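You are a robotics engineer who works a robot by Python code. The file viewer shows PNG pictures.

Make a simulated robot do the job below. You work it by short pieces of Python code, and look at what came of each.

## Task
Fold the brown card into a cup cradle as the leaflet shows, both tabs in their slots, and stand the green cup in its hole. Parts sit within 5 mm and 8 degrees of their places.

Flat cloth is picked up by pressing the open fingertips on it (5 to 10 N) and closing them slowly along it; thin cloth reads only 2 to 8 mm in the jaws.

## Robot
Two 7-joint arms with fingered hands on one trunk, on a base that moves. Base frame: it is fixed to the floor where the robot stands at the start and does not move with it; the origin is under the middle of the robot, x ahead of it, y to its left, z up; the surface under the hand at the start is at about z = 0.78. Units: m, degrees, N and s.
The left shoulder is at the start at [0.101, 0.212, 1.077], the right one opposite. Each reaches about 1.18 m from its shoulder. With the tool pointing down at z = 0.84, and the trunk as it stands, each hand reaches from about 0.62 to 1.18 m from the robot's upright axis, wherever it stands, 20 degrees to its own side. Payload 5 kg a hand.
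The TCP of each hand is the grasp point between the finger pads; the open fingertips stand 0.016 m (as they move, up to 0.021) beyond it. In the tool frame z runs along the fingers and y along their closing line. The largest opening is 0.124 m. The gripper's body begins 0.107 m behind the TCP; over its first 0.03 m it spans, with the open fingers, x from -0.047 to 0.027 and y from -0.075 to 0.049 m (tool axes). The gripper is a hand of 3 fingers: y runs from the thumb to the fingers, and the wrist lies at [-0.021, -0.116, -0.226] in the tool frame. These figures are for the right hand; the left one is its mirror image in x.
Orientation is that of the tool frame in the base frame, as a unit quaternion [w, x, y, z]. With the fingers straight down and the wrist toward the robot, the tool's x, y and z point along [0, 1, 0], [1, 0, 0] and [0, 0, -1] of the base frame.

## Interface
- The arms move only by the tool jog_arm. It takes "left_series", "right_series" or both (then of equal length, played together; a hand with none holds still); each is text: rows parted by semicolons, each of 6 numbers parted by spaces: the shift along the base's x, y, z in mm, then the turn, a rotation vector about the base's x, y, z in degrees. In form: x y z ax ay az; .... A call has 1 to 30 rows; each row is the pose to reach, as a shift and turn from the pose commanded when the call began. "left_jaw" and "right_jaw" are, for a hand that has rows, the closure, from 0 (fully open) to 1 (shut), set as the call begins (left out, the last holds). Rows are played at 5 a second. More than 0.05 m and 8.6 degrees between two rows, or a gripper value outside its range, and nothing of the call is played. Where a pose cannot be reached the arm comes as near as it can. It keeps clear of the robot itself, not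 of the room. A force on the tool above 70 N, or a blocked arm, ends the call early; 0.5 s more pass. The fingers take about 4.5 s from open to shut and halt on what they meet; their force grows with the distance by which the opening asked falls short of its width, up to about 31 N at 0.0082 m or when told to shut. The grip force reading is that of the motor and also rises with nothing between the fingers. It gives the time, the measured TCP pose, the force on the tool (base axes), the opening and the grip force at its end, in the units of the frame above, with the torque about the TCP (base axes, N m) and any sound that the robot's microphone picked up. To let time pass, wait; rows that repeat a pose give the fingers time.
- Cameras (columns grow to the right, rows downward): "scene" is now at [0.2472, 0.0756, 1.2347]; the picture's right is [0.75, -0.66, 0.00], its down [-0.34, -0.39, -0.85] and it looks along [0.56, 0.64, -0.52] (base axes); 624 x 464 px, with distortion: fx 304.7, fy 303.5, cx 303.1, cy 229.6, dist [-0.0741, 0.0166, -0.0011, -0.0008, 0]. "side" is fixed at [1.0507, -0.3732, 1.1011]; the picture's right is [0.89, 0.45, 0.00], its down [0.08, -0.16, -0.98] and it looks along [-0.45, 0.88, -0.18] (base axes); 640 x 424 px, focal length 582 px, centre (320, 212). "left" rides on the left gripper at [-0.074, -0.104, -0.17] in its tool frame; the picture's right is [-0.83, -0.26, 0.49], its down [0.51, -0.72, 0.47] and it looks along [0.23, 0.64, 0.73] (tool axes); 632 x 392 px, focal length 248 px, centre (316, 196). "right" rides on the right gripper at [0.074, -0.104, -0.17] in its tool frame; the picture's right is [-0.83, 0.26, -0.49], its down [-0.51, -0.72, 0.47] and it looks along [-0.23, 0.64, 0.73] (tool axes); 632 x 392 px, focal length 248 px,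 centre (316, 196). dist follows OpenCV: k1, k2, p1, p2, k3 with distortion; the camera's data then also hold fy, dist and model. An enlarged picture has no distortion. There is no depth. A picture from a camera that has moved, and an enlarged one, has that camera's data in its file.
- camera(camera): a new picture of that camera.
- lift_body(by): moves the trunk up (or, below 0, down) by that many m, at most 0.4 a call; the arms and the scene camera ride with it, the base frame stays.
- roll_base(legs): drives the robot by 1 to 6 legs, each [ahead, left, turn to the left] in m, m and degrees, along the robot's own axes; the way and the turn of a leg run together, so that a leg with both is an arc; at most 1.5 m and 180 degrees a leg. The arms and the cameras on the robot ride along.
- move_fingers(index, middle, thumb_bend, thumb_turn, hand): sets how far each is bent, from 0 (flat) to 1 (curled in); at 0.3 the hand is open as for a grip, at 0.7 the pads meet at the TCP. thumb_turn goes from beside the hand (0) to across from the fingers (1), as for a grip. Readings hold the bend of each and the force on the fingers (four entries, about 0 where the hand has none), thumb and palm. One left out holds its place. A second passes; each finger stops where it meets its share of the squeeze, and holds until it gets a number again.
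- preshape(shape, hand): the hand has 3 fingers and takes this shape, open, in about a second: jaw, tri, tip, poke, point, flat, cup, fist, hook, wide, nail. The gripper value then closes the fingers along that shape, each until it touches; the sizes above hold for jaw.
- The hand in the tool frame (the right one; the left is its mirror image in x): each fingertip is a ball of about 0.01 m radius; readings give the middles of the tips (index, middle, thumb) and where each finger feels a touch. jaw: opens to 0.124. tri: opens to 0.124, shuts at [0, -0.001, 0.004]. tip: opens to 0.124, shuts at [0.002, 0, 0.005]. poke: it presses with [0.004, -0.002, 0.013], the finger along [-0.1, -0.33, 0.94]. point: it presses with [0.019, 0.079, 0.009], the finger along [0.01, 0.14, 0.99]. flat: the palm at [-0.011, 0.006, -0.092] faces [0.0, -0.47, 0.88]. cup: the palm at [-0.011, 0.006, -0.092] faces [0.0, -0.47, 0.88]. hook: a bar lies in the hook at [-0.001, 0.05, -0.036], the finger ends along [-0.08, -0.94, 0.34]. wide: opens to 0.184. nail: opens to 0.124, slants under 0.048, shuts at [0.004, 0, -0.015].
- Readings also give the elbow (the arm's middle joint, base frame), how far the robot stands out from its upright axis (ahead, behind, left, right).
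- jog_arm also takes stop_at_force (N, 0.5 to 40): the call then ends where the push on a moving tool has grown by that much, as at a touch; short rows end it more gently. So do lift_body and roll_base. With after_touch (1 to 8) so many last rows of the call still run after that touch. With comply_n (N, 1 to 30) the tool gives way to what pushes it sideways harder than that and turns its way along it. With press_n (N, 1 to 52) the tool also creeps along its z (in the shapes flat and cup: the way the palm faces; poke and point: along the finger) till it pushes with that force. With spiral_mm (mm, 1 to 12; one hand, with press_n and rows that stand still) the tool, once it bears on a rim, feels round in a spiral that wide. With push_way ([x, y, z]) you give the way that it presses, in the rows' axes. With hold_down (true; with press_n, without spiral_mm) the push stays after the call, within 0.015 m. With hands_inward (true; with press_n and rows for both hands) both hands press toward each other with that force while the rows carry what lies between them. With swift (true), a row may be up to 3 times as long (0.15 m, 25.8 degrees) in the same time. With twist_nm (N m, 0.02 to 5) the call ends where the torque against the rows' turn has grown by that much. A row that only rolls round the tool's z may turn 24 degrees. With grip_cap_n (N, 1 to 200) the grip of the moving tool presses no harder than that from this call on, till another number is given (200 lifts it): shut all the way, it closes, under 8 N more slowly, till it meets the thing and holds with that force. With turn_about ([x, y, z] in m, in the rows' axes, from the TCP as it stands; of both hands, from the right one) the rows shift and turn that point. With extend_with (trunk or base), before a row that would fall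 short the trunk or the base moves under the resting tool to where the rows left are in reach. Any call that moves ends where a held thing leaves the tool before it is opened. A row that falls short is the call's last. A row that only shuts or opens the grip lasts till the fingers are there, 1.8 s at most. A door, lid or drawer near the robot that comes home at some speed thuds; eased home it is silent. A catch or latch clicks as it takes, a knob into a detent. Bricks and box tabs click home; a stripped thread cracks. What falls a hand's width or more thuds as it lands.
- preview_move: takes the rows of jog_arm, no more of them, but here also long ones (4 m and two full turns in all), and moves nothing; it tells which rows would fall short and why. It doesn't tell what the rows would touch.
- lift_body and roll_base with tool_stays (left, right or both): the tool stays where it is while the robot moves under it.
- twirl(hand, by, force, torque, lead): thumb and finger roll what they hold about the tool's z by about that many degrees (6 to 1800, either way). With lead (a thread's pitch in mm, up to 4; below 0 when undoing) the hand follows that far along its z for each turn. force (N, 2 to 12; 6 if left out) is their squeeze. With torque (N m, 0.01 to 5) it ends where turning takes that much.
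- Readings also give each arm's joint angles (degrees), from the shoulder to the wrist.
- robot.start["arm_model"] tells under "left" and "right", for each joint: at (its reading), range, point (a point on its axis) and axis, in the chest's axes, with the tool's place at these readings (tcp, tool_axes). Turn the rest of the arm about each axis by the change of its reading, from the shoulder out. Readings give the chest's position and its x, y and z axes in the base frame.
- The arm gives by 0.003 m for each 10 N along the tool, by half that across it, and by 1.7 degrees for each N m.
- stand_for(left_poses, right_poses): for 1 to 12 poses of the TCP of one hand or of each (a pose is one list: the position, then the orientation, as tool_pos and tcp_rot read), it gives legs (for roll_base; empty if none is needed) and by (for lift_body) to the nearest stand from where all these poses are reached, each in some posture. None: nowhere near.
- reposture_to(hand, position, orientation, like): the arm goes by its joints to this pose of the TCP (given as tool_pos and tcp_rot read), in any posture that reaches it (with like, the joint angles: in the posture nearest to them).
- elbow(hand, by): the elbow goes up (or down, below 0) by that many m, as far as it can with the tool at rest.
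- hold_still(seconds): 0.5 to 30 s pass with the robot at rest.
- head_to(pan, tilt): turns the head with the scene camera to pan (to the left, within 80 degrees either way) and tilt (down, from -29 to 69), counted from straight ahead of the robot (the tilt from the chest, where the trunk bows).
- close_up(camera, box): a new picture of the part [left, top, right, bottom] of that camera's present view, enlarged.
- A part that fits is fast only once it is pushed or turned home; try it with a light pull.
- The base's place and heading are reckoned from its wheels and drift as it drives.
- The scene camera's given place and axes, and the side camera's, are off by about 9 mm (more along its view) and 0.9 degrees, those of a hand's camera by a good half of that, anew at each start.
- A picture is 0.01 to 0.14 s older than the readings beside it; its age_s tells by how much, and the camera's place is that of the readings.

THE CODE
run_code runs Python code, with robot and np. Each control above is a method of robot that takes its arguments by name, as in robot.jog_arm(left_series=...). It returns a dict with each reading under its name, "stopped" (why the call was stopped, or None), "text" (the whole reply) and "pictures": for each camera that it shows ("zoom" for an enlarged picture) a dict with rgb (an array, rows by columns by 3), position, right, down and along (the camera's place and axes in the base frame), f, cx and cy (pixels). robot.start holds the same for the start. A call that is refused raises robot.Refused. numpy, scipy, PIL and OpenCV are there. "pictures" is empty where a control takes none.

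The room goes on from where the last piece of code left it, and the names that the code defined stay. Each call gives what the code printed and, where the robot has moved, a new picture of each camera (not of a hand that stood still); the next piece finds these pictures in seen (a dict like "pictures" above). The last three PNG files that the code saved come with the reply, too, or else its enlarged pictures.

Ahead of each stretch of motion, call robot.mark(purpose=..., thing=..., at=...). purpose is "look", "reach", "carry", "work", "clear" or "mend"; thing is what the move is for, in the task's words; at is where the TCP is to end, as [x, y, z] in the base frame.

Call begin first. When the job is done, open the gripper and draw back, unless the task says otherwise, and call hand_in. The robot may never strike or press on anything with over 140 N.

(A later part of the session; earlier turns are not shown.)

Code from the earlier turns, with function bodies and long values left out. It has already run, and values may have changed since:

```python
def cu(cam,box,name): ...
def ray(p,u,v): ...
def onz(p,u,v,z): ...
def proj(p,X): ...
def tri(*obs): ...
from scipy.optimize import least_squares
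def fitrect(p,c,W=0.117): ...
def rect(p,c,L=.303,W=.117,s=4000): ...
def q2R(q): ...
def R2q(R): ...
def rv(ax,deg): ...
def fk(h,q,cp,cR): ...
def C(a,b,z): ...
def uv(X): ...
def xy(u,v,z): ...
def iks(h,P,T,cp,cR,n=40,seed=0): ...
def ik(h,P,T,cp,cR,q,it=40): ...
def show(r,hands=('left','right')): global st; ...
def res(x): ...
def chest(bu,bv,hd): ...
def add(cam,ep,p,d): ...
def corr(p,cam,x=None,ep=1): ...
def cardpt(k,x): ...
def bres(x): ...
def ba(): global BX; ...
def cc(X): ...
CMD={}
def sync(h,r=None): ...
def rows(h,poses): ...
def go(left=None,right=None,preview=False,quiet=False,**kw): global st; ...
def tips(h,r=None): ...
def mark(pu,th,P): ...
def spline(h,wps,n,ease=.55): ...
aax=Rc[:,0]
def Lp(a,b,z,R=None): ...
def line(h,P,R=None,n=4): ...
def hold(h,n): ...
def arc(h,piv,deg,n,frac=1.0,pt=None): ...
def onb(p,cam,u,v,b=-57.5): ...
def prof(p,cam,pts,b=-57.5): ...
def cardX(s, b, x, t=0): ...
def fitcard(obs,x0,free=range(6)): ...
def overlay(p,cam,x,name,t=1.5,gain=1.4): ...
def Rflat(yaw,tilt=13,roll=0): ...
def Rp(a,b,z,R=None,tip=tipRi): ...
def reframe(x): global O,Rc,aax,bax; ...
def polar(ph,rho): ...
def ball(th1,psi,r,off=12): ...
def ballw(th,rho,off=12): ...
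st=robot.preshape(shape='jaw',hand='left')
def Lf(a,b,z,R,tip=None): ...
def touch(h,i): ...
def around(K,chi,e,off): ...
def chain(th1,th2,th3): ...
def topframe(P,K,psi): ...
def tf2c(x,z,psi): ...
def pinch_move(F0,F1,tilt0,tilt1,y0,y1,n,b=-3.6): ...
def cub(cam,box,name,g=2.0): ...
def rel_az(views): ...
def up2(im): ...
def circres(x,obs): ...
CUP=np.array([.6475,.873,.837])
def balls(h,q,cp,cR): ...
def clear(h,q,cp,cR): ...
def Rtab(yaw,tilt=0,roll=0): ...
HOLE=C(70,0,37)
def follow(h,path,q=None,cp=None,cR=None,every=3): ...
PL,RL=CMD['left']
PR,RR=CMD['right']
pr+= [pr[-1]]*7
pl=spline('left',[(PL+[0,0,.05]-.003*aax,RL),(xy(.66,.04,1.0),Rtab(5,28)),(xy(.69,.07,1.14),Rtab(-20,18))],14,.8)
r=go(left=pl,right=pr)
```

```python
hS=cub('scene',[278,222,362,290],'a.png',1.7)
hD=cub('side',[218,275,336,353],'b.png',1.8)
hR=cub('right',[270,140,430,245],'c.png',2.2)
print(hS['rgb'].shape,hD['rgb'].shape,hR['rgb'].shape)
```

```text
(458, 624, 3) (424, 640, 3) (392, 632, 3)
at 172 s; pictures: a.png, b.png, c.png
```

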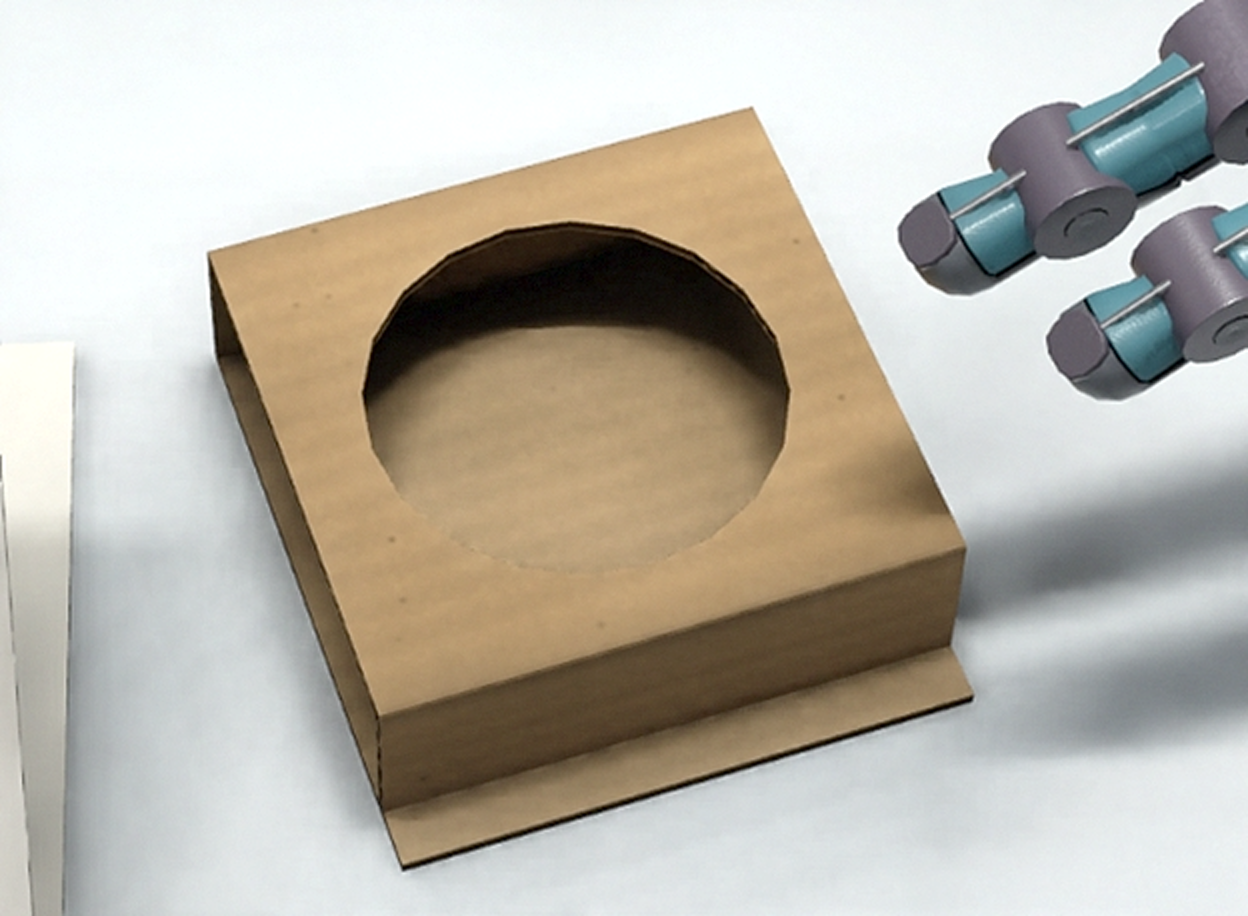

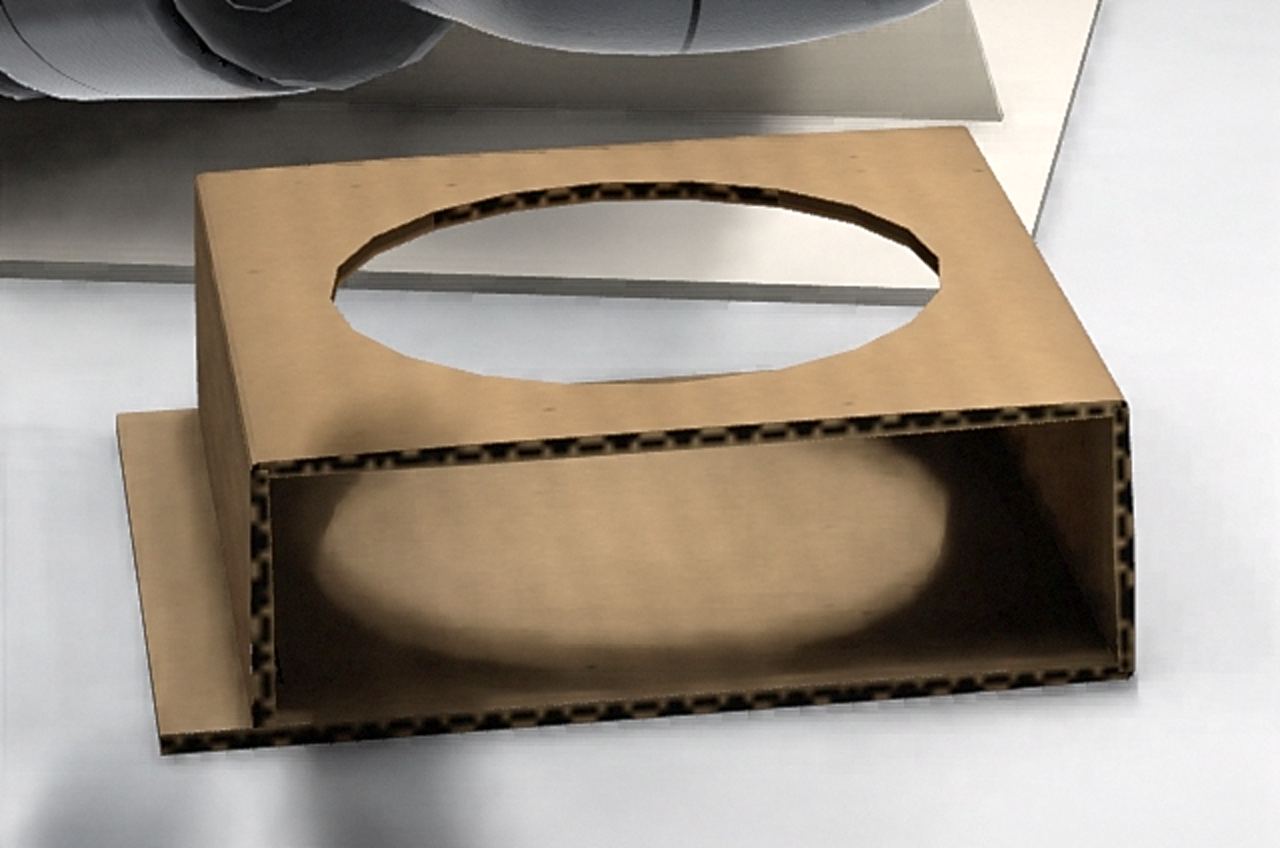

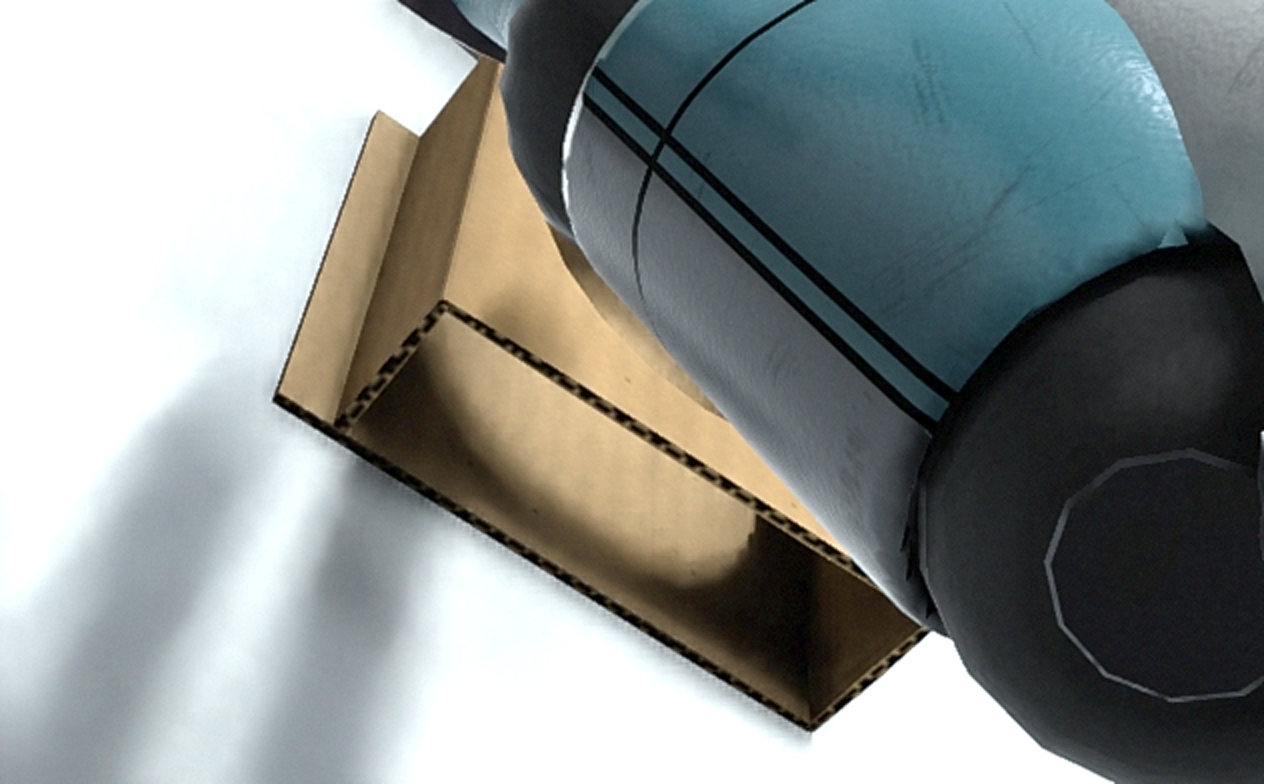

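```python
obsH=[(corr(hS,'scene'),np.array([(362,393),(402,292),(508,229),(635,228),(742,288),(791,390),(760,501),(650,567),(520,566),(405,504)])/2),
(corr(hD,'side'),np.array([(331,299),(373,236),(512,193),(693,181),(851,207),(939,258),(916,319),(782,370),(580,384),(405,356)])/2)]
o=least_squares(circres,[.637,.314,.817,.04],args=(obsH,),diff_step=1e-4);print(o.x.round(4),o.fun.round(1),cc(o.x[:3]))
HOLE=o.x[:3].copy()
cS=[(380,716),(965,545),(752,107),(208,253)];cD=[(198,173),(256,463),(1124,400),(966,126)]
TOP0=[]
for a,b in zip(cS,cD):
    X,e=tri((obsH[0][0],a[0]/2,a[1]/2),(obsH[1][0],b[0]/2,b[1]/2));print(X.round(4),e);TOP0.append(X)
TOP0=np.array(TOP0);print(TOP0.mean(0))
X,e=tri((obsH[0][0],972/2,700/2),(obsH[1][0],161/2,754/2),(corr(hR,'right'),274/2,400/2));print('base corner bottom',X.round(4),e)
X,e=tri((obsH[0][0],965/2,545/2),(obsH[1][0],256/2,463/2),(corr(hR,'right'),442/2,298/2));print('top corner',X.round(4),e)
hd=np.radians(24.6);dv=np.array([-np.sin(hd),np.cos(hd),0])*.32+np.array([np.cos(hd),np.sin(hd),0])*.015
mark('reach','green cup',CMD['left'][0]+dv)
r=robot.roll_base(legs=[[.015,.32,0]],tool_stays='right');show(r);sync('left');sync('right')
print(r['robot x, y, heading'],r['chest position'])
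```

```text
[0.6294 0.3226 0.8189 0.0414] [-0.2 -0.1 -0.1  0.  -0.2 -0.3  0.8  0.3 -0.3  0.3 -0.5 -0.   0.   0.2 -0.   0.3  0.1  0.  -0.2 -0.1] [69.6448 -4.0704 38.871 ]
[0.55   0.3344 0.8184] [0.3, 0.3]
[0.6208 0.2437 0.8179] [0.2, 0.2]
[0.7086 0.3109 0.8185] [0.2, 0.2]
[0.6379 0.402  0.8185] [0.4, 0.4]
[0.6293 0.3228 0.8183]
base corner bottom [0.612  0.2359 0.7802] [0.2, 0.9, 1.0]
top corner [0.6214 0.2437 0.8174] [0.4, 0.7, 0.8]
stopped: None t 179.0
left pos [0.4884, 0.634, 1.1433] F [-0.6, 0.2, 1.1] T [0.04, 0.01, -0.04] open 0.0363 gf 0.1 ff [0.1, 0.0, 0.0, 0.0, 0.0, 0.0] bend [0.58, 0.58, 0.59, 1.0]
   q [67.9, 23.1, -46.9, 131.2, 23.0, -95.8, 44.0] elbow uv [0.468 0.813 1.043] tips [[-0.0089, 0.0276, 0.0049], [0.0146, 0.0291, 0.0042], [0.0019, -0.0289, 0.0026]]
right pos [0.7011, 0.1541, 0.8334] F [-0.4, 0.5, -0.2] T [0.02, 0.0, 0.03] open 0.0 gf 0.1 ff [0.0, 0.0, 0.1, 0.0, 0.0, 0.1] bend [0.0, 0.0, 0.7, 0.0]
   q [66.4, 57.8, -53.9, 48.9, 119.4, -101.0, -119.3] elbow uv [ 0.364 -0.168  1.146] tips [[0.0165, 0.1189, -0.0308], [-0.015, 0.1309, -0.024], [0.0509, 0.0685, -0.0589]]
[-0.0974, 0.4194, 24.8] [-0.0712, 0.4365, 1.3257]
at 179 s; pictures: scene, right, left, side
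```

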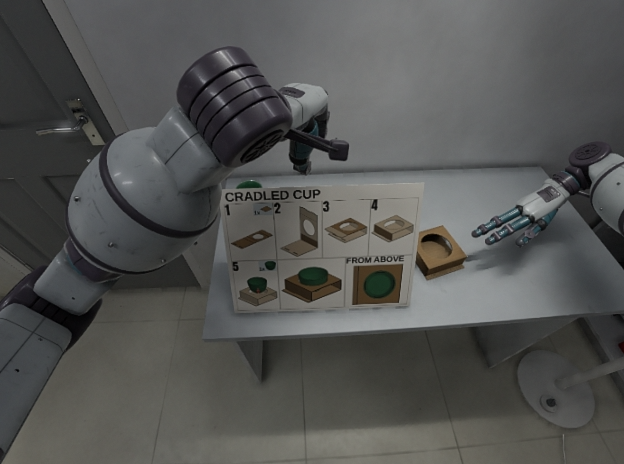

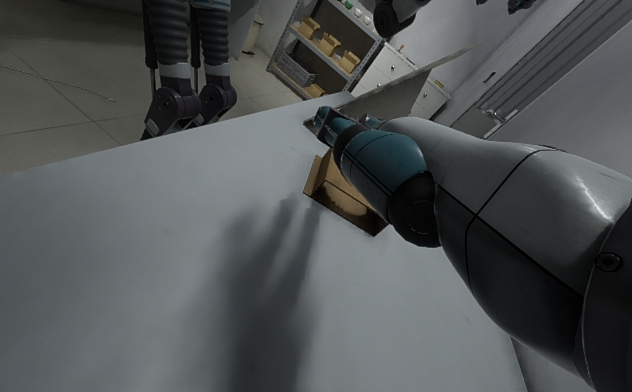

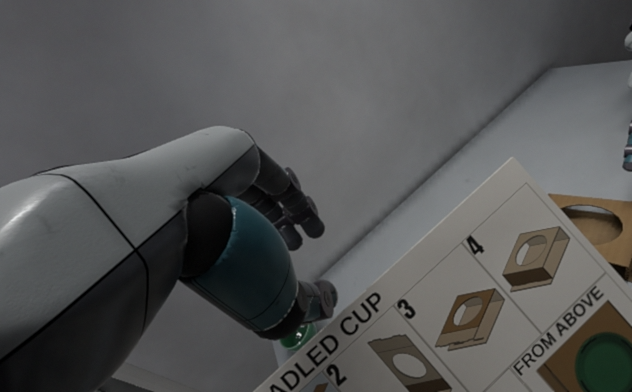

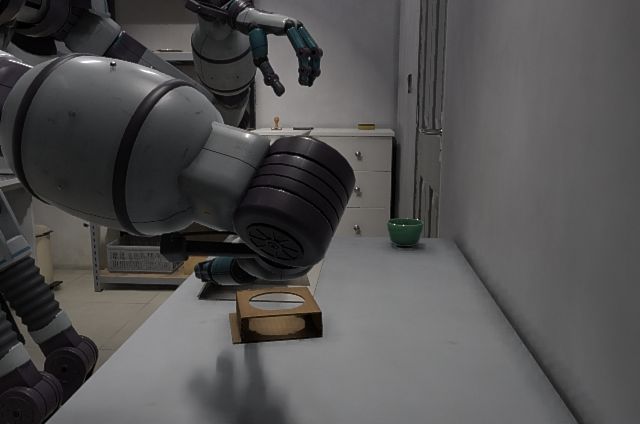

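```python
hS2=cub('scene',[400,218,480,284],'a.png',1.7)
pCs2=cub('scene',[222,166,278,208],'b.png',1.6)
hR2=cub('right',[270,140,430,245],'c.png',2.2)
```

```text
at 179 s; pictures: a.png, b.png, c.png
```

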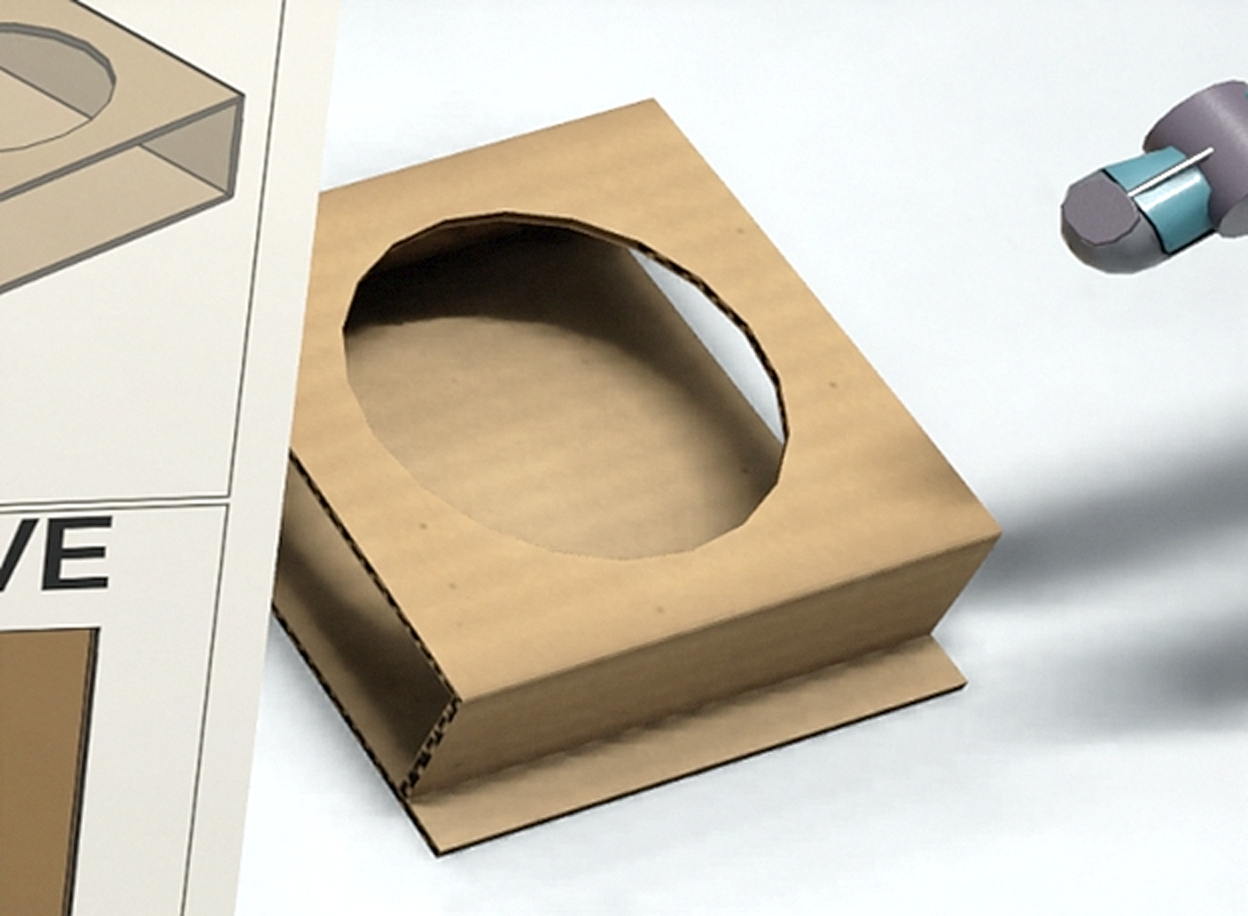

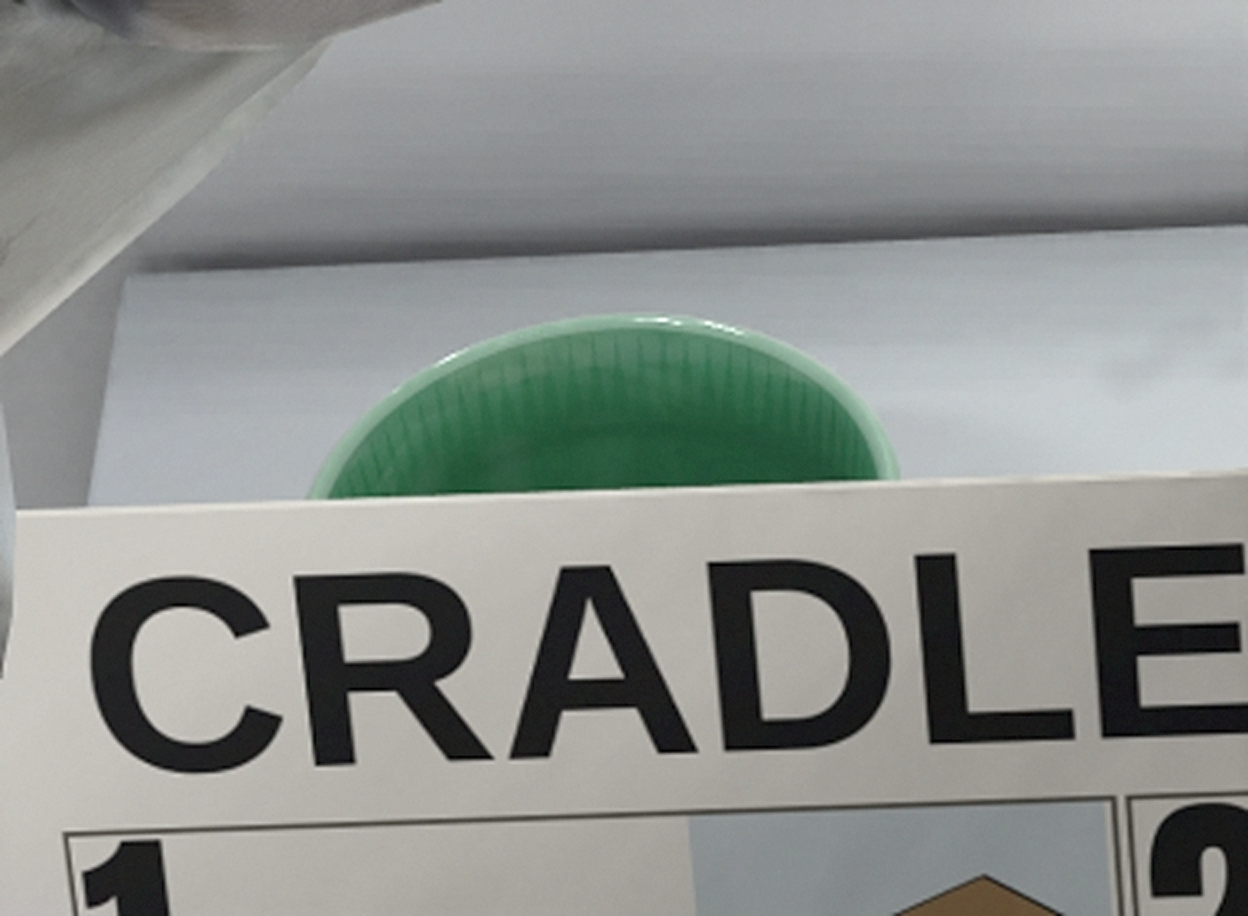

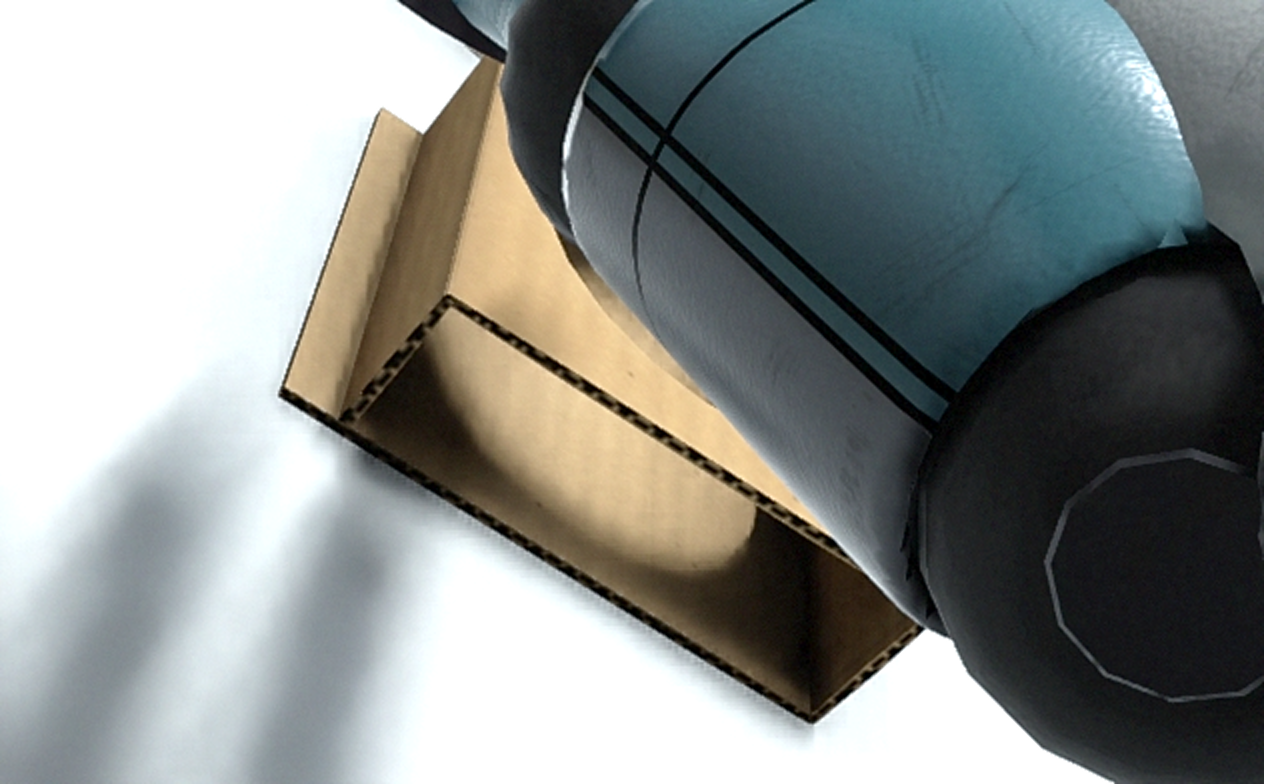

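```python
S2=corr(hS2,'scene');Rr2=corr(hR2,'right');Rr1=corr(hR,'right')
for px,X in zip([(463,700),(1000,532),(654,98)],TOP0): print('scene',(onz(S2,px[0]/2,px[1]/2,.8183)-X).round(4))
print('right',(onz(Rr2,279/2,395/2,.78)-onz(Rr1,274/2,400/2,.78)).round(4),(onz(Rr2,813/2,723/2,.78)-onz(Rr1,811/2,732/2,.78)).round(4))
print(tri((S2,500,266),(Rr2,448/2,294/2)))
oc=[(corr(pCs2,'scene'),np.array([(308,497),(360,418),(460,350),(620,314),(750,333),(850,395),(899,475)])/2)]
o=least_squares(lambda z:circres([z[0],z[1],.837,z[2]],oc),[.63,.87,.042],diff_step=1e-4);print('cup',o.x.round(4),np.abs(o.fun).max().round(1))
CUP=np.array([o.x[0],o.x[1],.837])
RG=Rtab(-80)
pl=spline('left',[(xy(.85,.51,1.13),Rtab(-58,8)),(CUP+xy(-.012,0,.17),Rtab(-76,1)),(CUP+[0,0,.06],RG)],18,.8)
pr=spline('right',[(xy(.54,-.2,.87),Rtab(20,28))],18,.8)
follow('left',pl);follow('right',pr)
go(left=pl,right=pr,preview=True)
```

```text
scene [-0.0016  0.0075 -0.0001]
scene [-0.0018  0.0072  0.0004]
scene [-0.0008  0.0069 -0.0002]
right [-0.0032  0.0071  0.    ] [-0.0035  0.0086  0.    ]
(array([0.6195, 0.2505, 0.8176]), [0.1, 0.1])
cup [0.6428 0.879  0.0411] 0.6
0 [0.703 0.397 1.143] [ 68.  24. -46. 130.  25. -94.  43.] leaf 0.082 wall 0.260 el [0.47 0.82 1.05] wr [0.54 0.48 1.32] e0.000
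3 [0.742 0.428 1.142] [ 69.  28. -42. 124.  39. -84.  30.] leaf 0.060 wall 0.226 el [0.46 0.86 1.06] wr [0.6  0.53 1.33] e0.000
6 [0.808 0.479 1.137] [ 73.  32. -39. 108.  61. -76.   4.] leaf 0.067 wall 0.171 el [0.47 0.89 1.1 ] wr [0.72 0.61 1.34] e0.000
9 [0.882 0.533 1.103] [ 79.  29. -41.  85.  79. -80. -28.] leaf 0.125 wall 0.114 el [0.5  0.87 1.13] wr [0.85 0.67 1.32] e0.000
12 [0.924 0.558 1.004] [ 80.  25. -44.  68.  81. -81. -49.] leaf 0.150 wall 0.075 el [0.51 0.83 1.13] wr [0.92 0.68 1.23] e0.000
15 [0.934 0.558 0.922] [ 78.  22. -46.  59.  81. -79. -59.] leaf 0.112 wall 0.056 el [0.51 0.81 1.11] wr [0.93 0.68 1.15] e0.000
17 [0.935 0.558 0.897] [ 77.  21. -46.  57.  81. -78. -62.] leaf 0.102 wall 0.054 el [0.51 0.8  1.1 ] wr [0.94 0.68 1.12] e0.000
0 [ 0.703 -0.133  0.834] [  66.   58.  -53.   50.  120. -100. -119.] leaf 0.212 wall 0.226 el [ 0.36 -0.17  1.15] wr [ 0.76 -0.29  1.02] e0.000
3 [ 0.683 -0.141  0.838] [  58.   65.  -50.   58.  128.  -91. -113.] leaf 0.215 wall 0.279 el [ 0.31 -0.2   1.16] wr [ 0.71 -0.31  1.02] e0.000
6 [ 0.649 -0.155  0.846] [  43.   76.  -45.   70.  144.  -72. -109.] leaf 0.227 wall 0.361 el [ 0.23 -0.24  1.2 ] wr [ 0.62 -0.34  1.02] e0.000
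9 [ 0.609 -0.172  0.855] [  18.   89.  -38.   82.  162.  -51. -119.] leaf 0.265 wall 0.411 el [ 0.17 -0.26  1.29] wr [ 0.51 -0.34  1.02] e0.076
12 [ 0.573 -0.187  0.863] [ 135.  107. -145.   93.  162.  -37. -105.] leaf 0.279 wall 0.402 el [ 0.05 -0.25  1.24] wr [ 0.42 -0.32  1.02] e0.000
15 [ 0.548 -0.197  0.868] [ 130.  115. -140.  100.  162.  -26. -101.] leaf 0.304 wall 0.421 el [-0.02 -0.23  1.23] wr [ 0.37 -0.3   1.02] e0.000
17 [ 0.54 -0.2   0.87] [ 130.  117. -139.  102.  162.  -23. -100.] leaf 0.312 wall 0.427 el [-0.03 -0.22  1.22] wr [ 0.35 -0.29  1.02] e0.000
every row is in reach
left fingertips at the last pose, as now bent (base frame): [[0.649, 0.851, 0.891], [0.67, 0.863, 0.891], [0.626, 0.904, 0.893]]
right fingertips at the last pose, as now bent (base frame): [[0.631, 0.1, 0.954], [0.662, 0.087, 0.954], [0.565, 0.087, 0.955]]
at 179 s; pictures: scene, side
```

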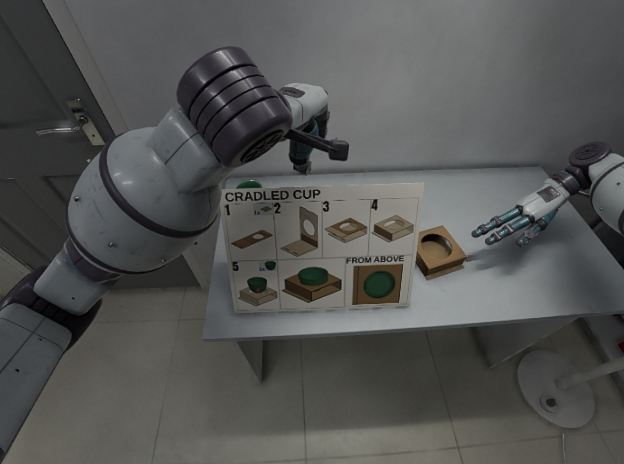

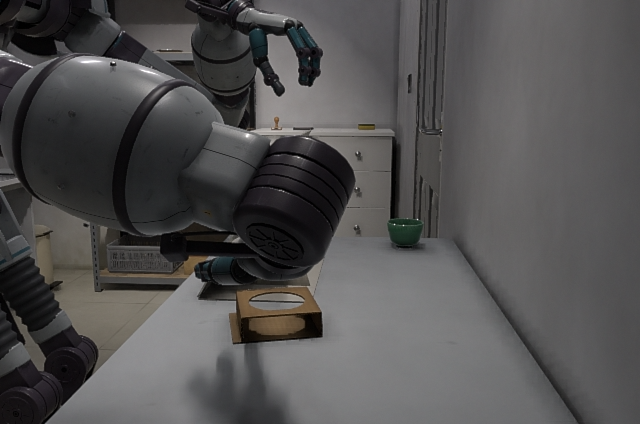

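```python
DR=np.array([-.0017,.0072,0]);HOLE2=HOLE+DR;HOLE2[2]=.818
def handpx(h,P,R,X):
    m=1 if h=='right' else -1
    x=R.T@(X-P)-[.074*m,-.104,-.17]
    rt=np.array([-.83,.26*m,-.49*m]);dn=np.array([-.51*m,-.72,.47]);al=np.array([-.23*m,.64,.73])
    return np.array([316+248*(x@rt)/(x@al),196+248*(x@dn)/(x@al)]).round()
for P,R in [(xy(.53,-.19,.87),Rtab(42,22)),(xy(.55,-.19,.88),Rtab(40,25)),(xy(.56,-.2,.86),Rtab(40,15))]:
    pr=spline('right',[(P,R)],18,.8);print(handpx('right',P,R,HOLE2),handpx('right',P,R,HOLE2+[0,0,.07]));follow('right',pr,every=20)
```

```text
[284. 143.] [303. 112.]
0 [ 0.703 -0.133  0.834] [  66.   58.  -54.   49.  120. -100. -119.] leaf 0.212 wall 0.225 el [ 0.36 -0.17  1.15] wr [ 0.76 -0.29  1.02] e0.000
17 [ 0.53 -0.19  0.87] [ 121.  107. -134.   94.  160.  -42. -104.] leaf 0.281 wall 0.447 el [ 0.04 -0.25  1.27] wr [ 0.4  -0.33  1.04] e0.000
[264. 150.] [283. 118.]
0 [ 0.703 -0.133  0.834] [  66.   58.  -54.   49.  120. -100. -119.] leaf 0.212 wall 0.225 el [ 0.36 -0.17  1.15] wr [ 0.77 -0.29  1.02] e0.000
17 [ 0.55 -0.19  0.88] [ 129.  108. -138.   94.  159.  -42. -102.] leaf 0.282 wall 0.426 el [ 0.03 -0.25  1.25] wr [ 0.41 -0.34  1.04] e0.000
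[276. 114.] [296.  78.]
0 [ 0.703 -0.133  0.834] [  66.   58.  -54.   49.  120. -100. -119.] leaf 0.212 wall 0.225 el [ 0.36 -0.17  1.15] wr [ 0.77 -0.29  1.02] e0.000
17 [ 0.56 -0.2   0.86] [ 102.  100. -119.   93.  162.  -36. -101.] leaf 0.289 wall 0.413 el [ 0.09 -0.26  1.31] wr [ 0.44 -0.33  1.05] e0.000
at 179 s; pictures: none, as the robot has not moved
```

```python
pl=spline('left',[(xy(.85,.51,1.145),Rtab(-58,8)),(CUP+xy(-.012,0,.18),Rtab(-76,1)),(CUP+[0,0,.06],RG)],18,.8)
pr=spline('right',[(xy(.55,-.19,.88),Rtab(42,24))],18,.8)
mark('reach','green cup',CUP-[0,0,.003])
r=go(left=pl,right=pr,left_jaw=.05)
print(r['chest position'])
```

```text
stopped: None t 184.1
left pos [0.641, 0.879, 0.8961] F [0.2, 0.9, -1.0] T [0.0, 0.02, 0.03] open 0.1168 gf 0.2 ff [0.0, 0.0, 0.0, 0.0, 0.0, 0.1] bend [0.32, 0.32, 0.33, 0.98]
   q [76.0, 21.0, -44.9, 57.7, 79.5, -78.1, -61.9] elbow uv [0.512 0.801 1.094] tips [[-0.009, 0.068, 0.0052], [0.0164, 0.0695, 0.0046], [0.0001, -0.0696, 0.0028]]
right pos [0.581, 0.0385, 0.8806] F [-0.1, 0.1, -0.7] T [0.01, -0.03, -0.01] open 0.0 gf 0.0 ff [0.0, 0.0, 0.1, 0.0, 0.0, 0.1] bend [0.0, 0.0, 0.7, 0.0]
   q [-16.7, 52.2, 37.4, 93.3, 117.9, -62.2, -76.2] elbow uv [ 0.004 -0.176  1.079] tips [[0.0165, 0.1189, -0.0308], [-0.015, 0.1309, -0.024], [0.0509, 0.0685, -0.0589]]
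[-0.0713, 0.4363, 1.3258]
at 184 s; pictures: scene, right, left, side
```

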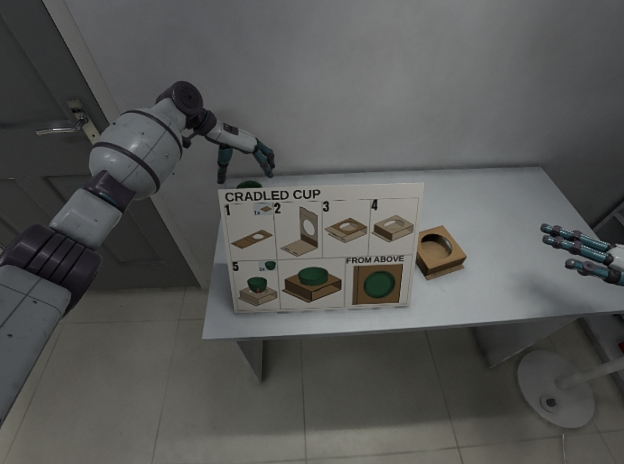

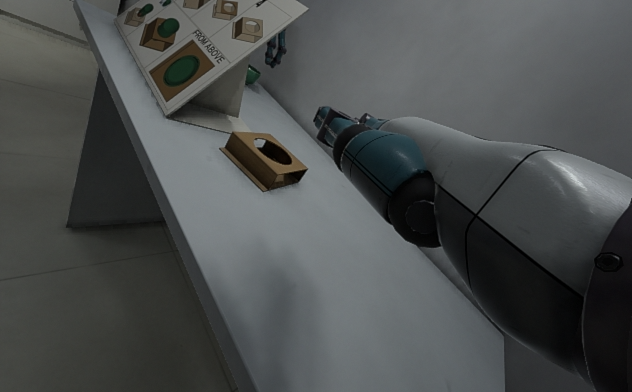

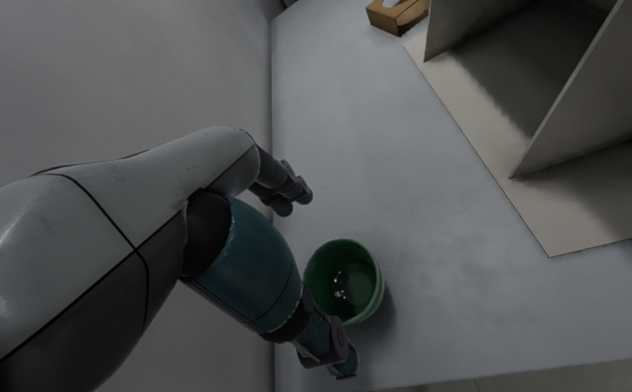

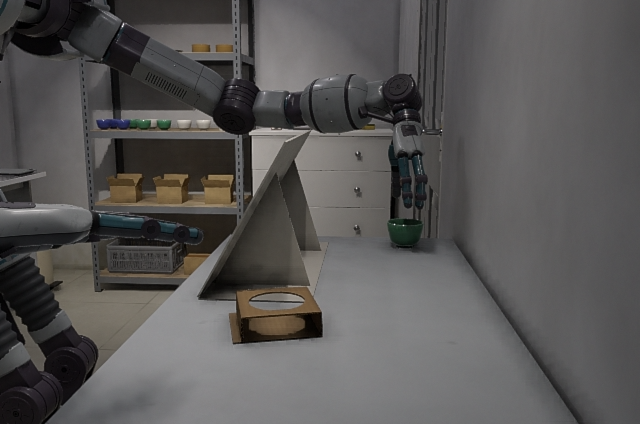

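```python
gL=cub('left',[260,215,440,345],'a.png',2.6)
gD=cub('side',[345,172,465,252],'b.png',2.0)
gS=cub('scene',[205,140,290,204],'c.png',2.0)
```

```text
at 184 s; pictures: a.png, b.png, c.png
```

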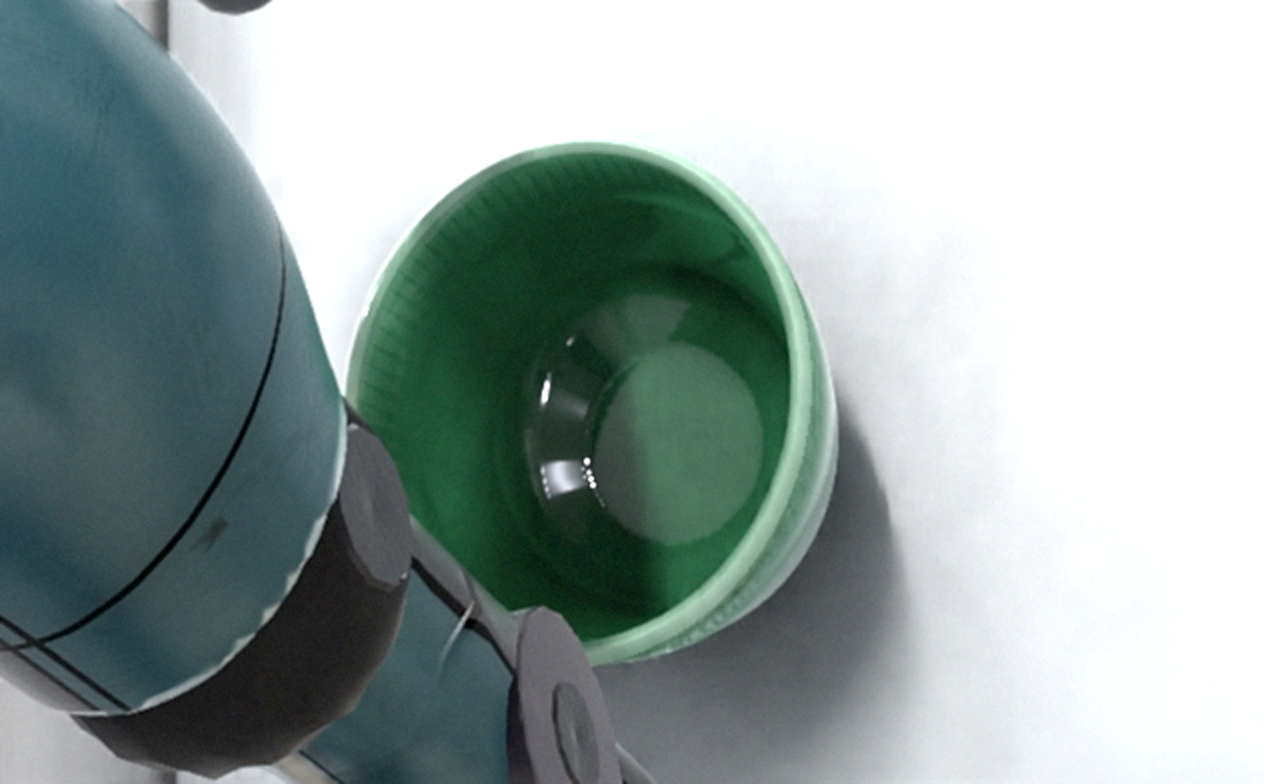

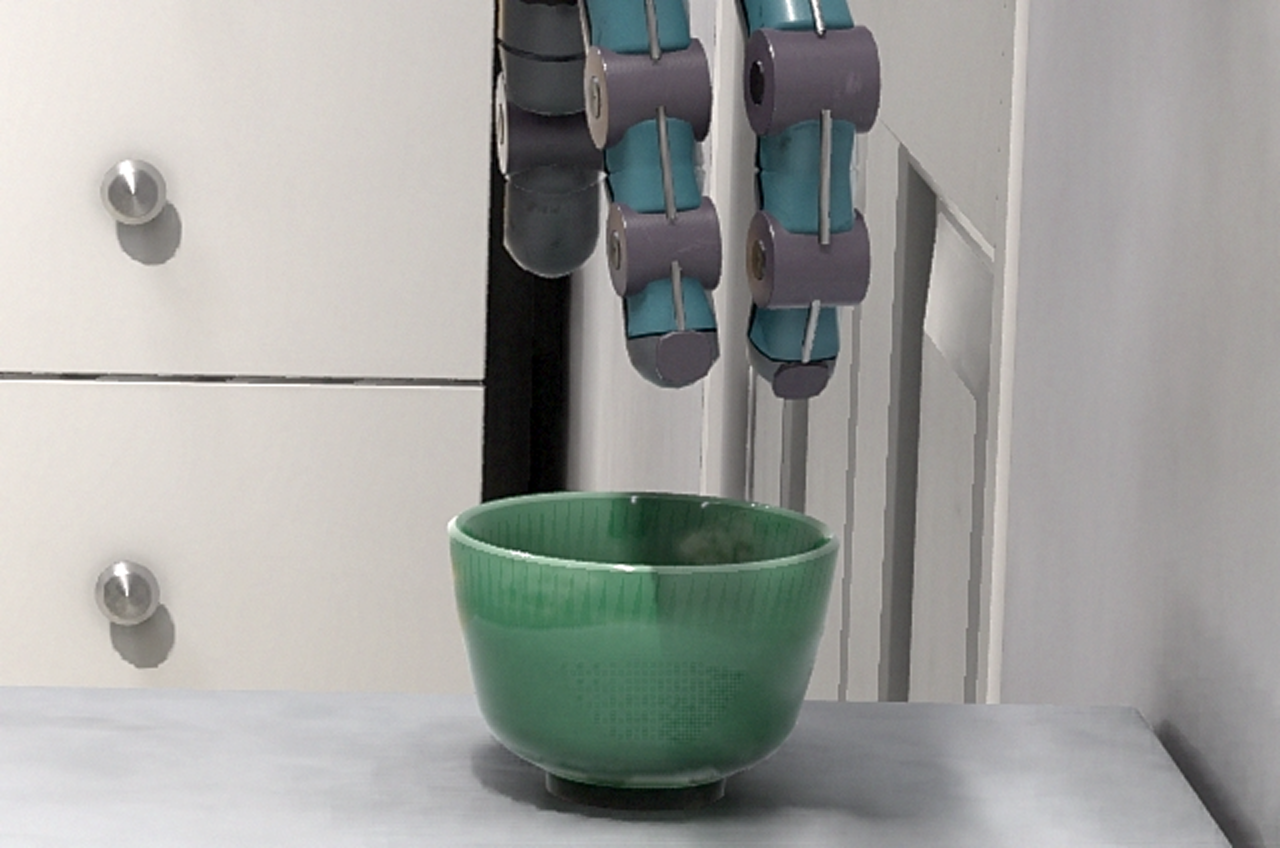

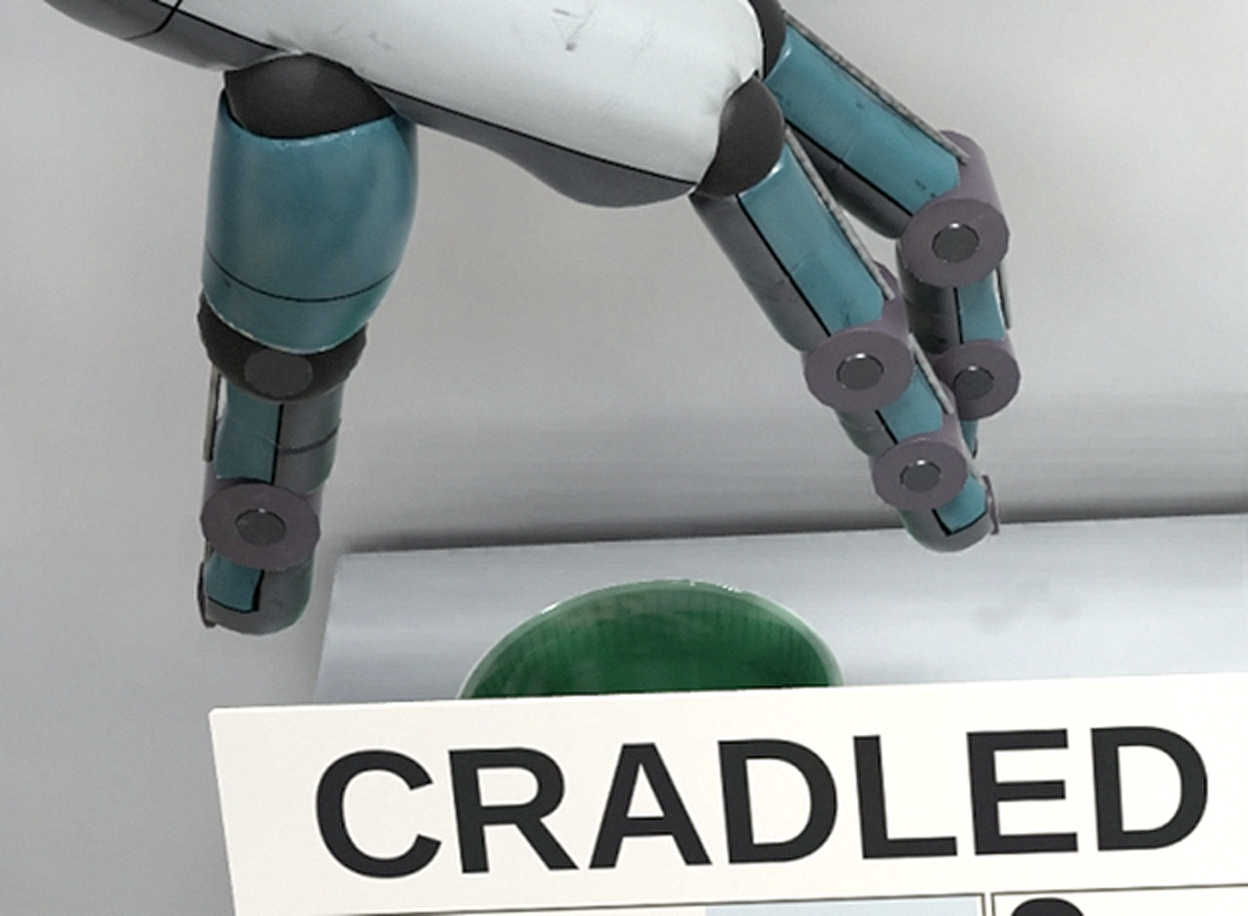

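```python
def shifted(p,d):
    q=dict(p);q['position']=np.array(p['position'])+d;return q
def aim(p,pairs):
    d=np.array([np.array(px)-proj(p,X) for X,px in pairs]);print('offsets px',d.round(1).tolist(),'mm/px',round(np.linalg.norm(pairs[0][0]-p['position'])/p['f']*1000,3))
    q=dict(p);q['cx']=p['cx']+d[:,0].mean();q['cy']=p['cy']+d[:,1].mean();return q
Pn=np.array(st['left_tool_pos']);Rn=q2R(st['left_tcp_rot']);TP=np.array(st['left_fingertips'])@Rn.T+Pn
qD=aim(shifted(corr(gD,'side'),DR),[(TP[2],(551/2,230/2)),(TP[0],(672/2,342/2)),(TP[1],(793/2,345/2))])
qS=aim(corr(gS,'scene'),[(TP[2],(257/2,582/2)),(TP[0],(947/2,503/2))])
ob=[(corr(gL,'left'),np.array([(346,390),(385,265),(470,178),(590,141),(700,168),(780,260),(811,380),(785,505),(715,605),(610,660)])/2),
(qD,np.array([(447,527),(490,501),(600,491),(720,498),(810,517),(840,543),(790,565),(660,574),(540,565),(475,548)])/2),
(qS,np.array([(456,697),(495,642),(570,598),(665,579),(750,592),(815,635),(843,682)])/2)]
for sel in [(0,1,2),(1,2),(0,1),(0,2)]:
    o=least_squares(circres,[.643,.879,.837,.042],args=([ob[i] for i in sel],),diff_step=1e-4)
    print(sel,o.x.round(4),'tool',(Rn.T@(o.x[:3]-Pn)).round(4),np.abs(o.fun).max().round(1))
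    if sel==(0,1,2): CUP=o.x[:3].copy()
for z in(.776,.778,.78): print(z,proj(qD,[CUP[0],CUP[1],z])*2)
print(proj(qD,CUP)*2,Rn[:,2])
```

```text
offsets px [[-4.2, 1.6], [-4.3, -0.0], [-5.9, 3.7]] mm/px 0.453
offsets px [[2.9, 7.3], [1.7, 3.1]] mm/px 0.417
(0, 1, 2) [0.6436 0.8835 0.8372 0.042 ] tool [ 0.0044 -0.0023  0.059 ] 2.9
(1, 2) [0.6447 0.8809 0.8382 0.0416] tool [0.0039 0.0005 0.0579] 0.9
(0, 1) [0.6431 0.8848 0.8374 0.0418] tool [ 0.0047 -0.0037  0.0587] 1.0
(0, 2) [0.6462 0.8838 0.8325 0.0431] tool [ 0.0067 -0.0011  0.0636] 1.7
0.776 [631.5516 810.091 ]
0.778 [631.8131 801.1529]
0.78 [632.0749 792.2099]
[639.6156 534.5402] [ 0.0033  0.0031 -1.    ]
at 184 s; pictures: none, as the robot has not moved
```

```python
CUP=np.array([.6442,.8822,.838])
tg=CUP-RG@[.002,.0004,0];tg[2]=.835
PG=CMD['left'][0]+tg-Pn
mark('reach','green cup',PG)
r=go(left=spline('left',[(PG+[0,0,.025],RG),(PG,RG)],6,.8),left_jaw=.14,quiet=True);print(r['left_tool_pos'],r['left_force'],r['left_finger forces'],r['left_opening'])
assert max(r['left_finger forces'])<.6
r=go(left=hold('left',5),left_jaw=1,grip_cap_n=7)
```

```text
[0.6423, 0.8812, 0.8342] [0.6, -0.6, -0.6] [0.0, 0.1, 0.0, 0.0, 0.1, 0.0] 0.1055
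stopped: None t 190.6
left pos [0.6421, 0.8812, 0.8343] F [0.8, 0.1, 0.1] T [-0.04, -0.01, 0.03] open 0.0001 gf 3.1 ff [0.0, 0.6, 0.0, 0.1, 0.0, 0.0] bend [0.7, 0.71, 0.7, 1.0]
   q [73.9, 18.8, -44.7, 51.7, 78.7, -74.9, -67.3] elbow uv [0.504 0.784 1.077] tips [[-0.0091, 0.0045, 0.0047], [0.0163, 0.0033, 0.005], [-0.0008, -0.0088, 0.0044]]
   left_touch [None, [0.015, -0.0036, 0.0041], None]
at 191 s; pictures: scene, left, side
```

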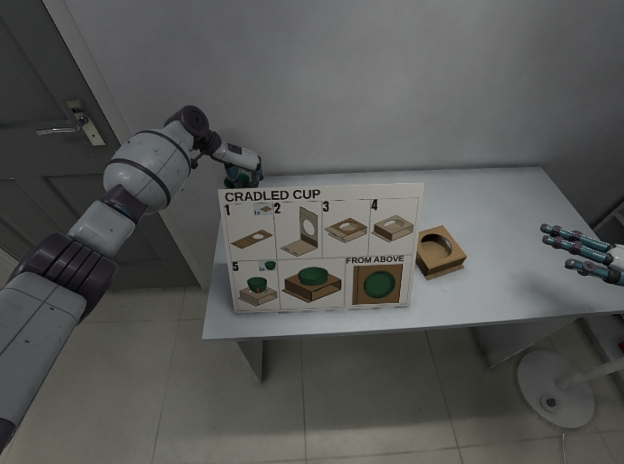

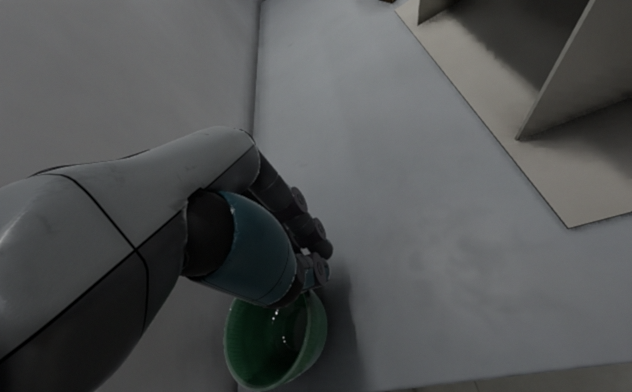

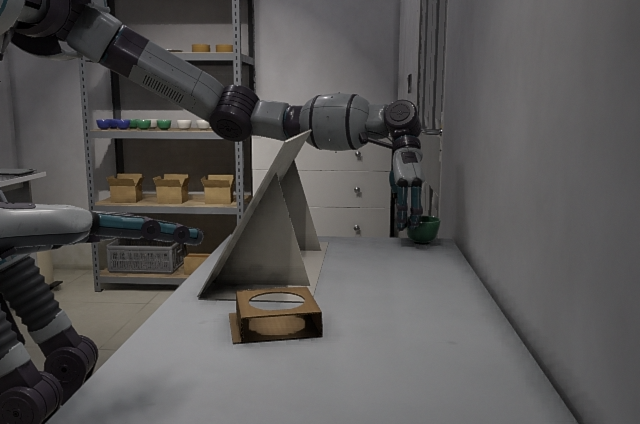

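```python
print([l for l in r['text'].split('\n') if not l.startswith('right')])
mL=cub('left',[170,225,420,392],'a.png',2.4)
mD=cub('side',[355,185,475,265],'b.png',2.0)
mS=cub('scene',[205,140,290,204],'c.png',2.0)
```

```text
['clock: 190.6', 'left_tool_pos: [0.6421, 0.8812, 0.8343]', 'left_tcp_rot: [-0.001, 0.959, 0.283, 0.002]', 'left_force: [0.8, 0.1, 0.1]', 'left_mean force: [-0.15, -0.06, -0.14]', 'left_ft_torque: [-0.04, -0.01, 0.03]', 'left_opening: 0.0001', 'left_grip_force: 3.1', 'left_shape: jaw', 'left_bend: [0.7, 0.71, 0.7, 1.0]', 'left_finger forces: [0.0, 0.6, 0.0, 0.1, 0.0, 0.0]', 'left_fingertips: [[-0.0091, 0.0045, 0.0047], [0.0163, 0.0033, 0.005], [-0.0008, -0.0088, 0.0044]]', 'left_touch: [-, [0.015, -0.0036, 0.0041], -]', 'left_joint angles: [73.9, 18.8, -44.7, 51.7, 78.7, -74.9, -67.3]', 'left_elbow: [0.1574, 0.9188, 1.0768]', "left joints allow a turn about the tool's z of: [30.0, -200.0]", 'trunk travel left (down, up): [-0.505, 0.059]', 'robot x, y, heading: [-0.0974, 0.4194, 24.8]', 'stands out: [0.92, 0.26, 0.435, 0.848]', 'chest position: [-0.0712, 0.4361, 1.3258]', 'chest axes: [[0.86, 0.396, -0.3218], [-0.4183, 0.9083, 0.0], [0.2923, 0.1346, 0.9468]]', 'head pan, tilt: [-5.1, 50.1]']
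at 194 s; pictures: a.png, b.png, c.png
```

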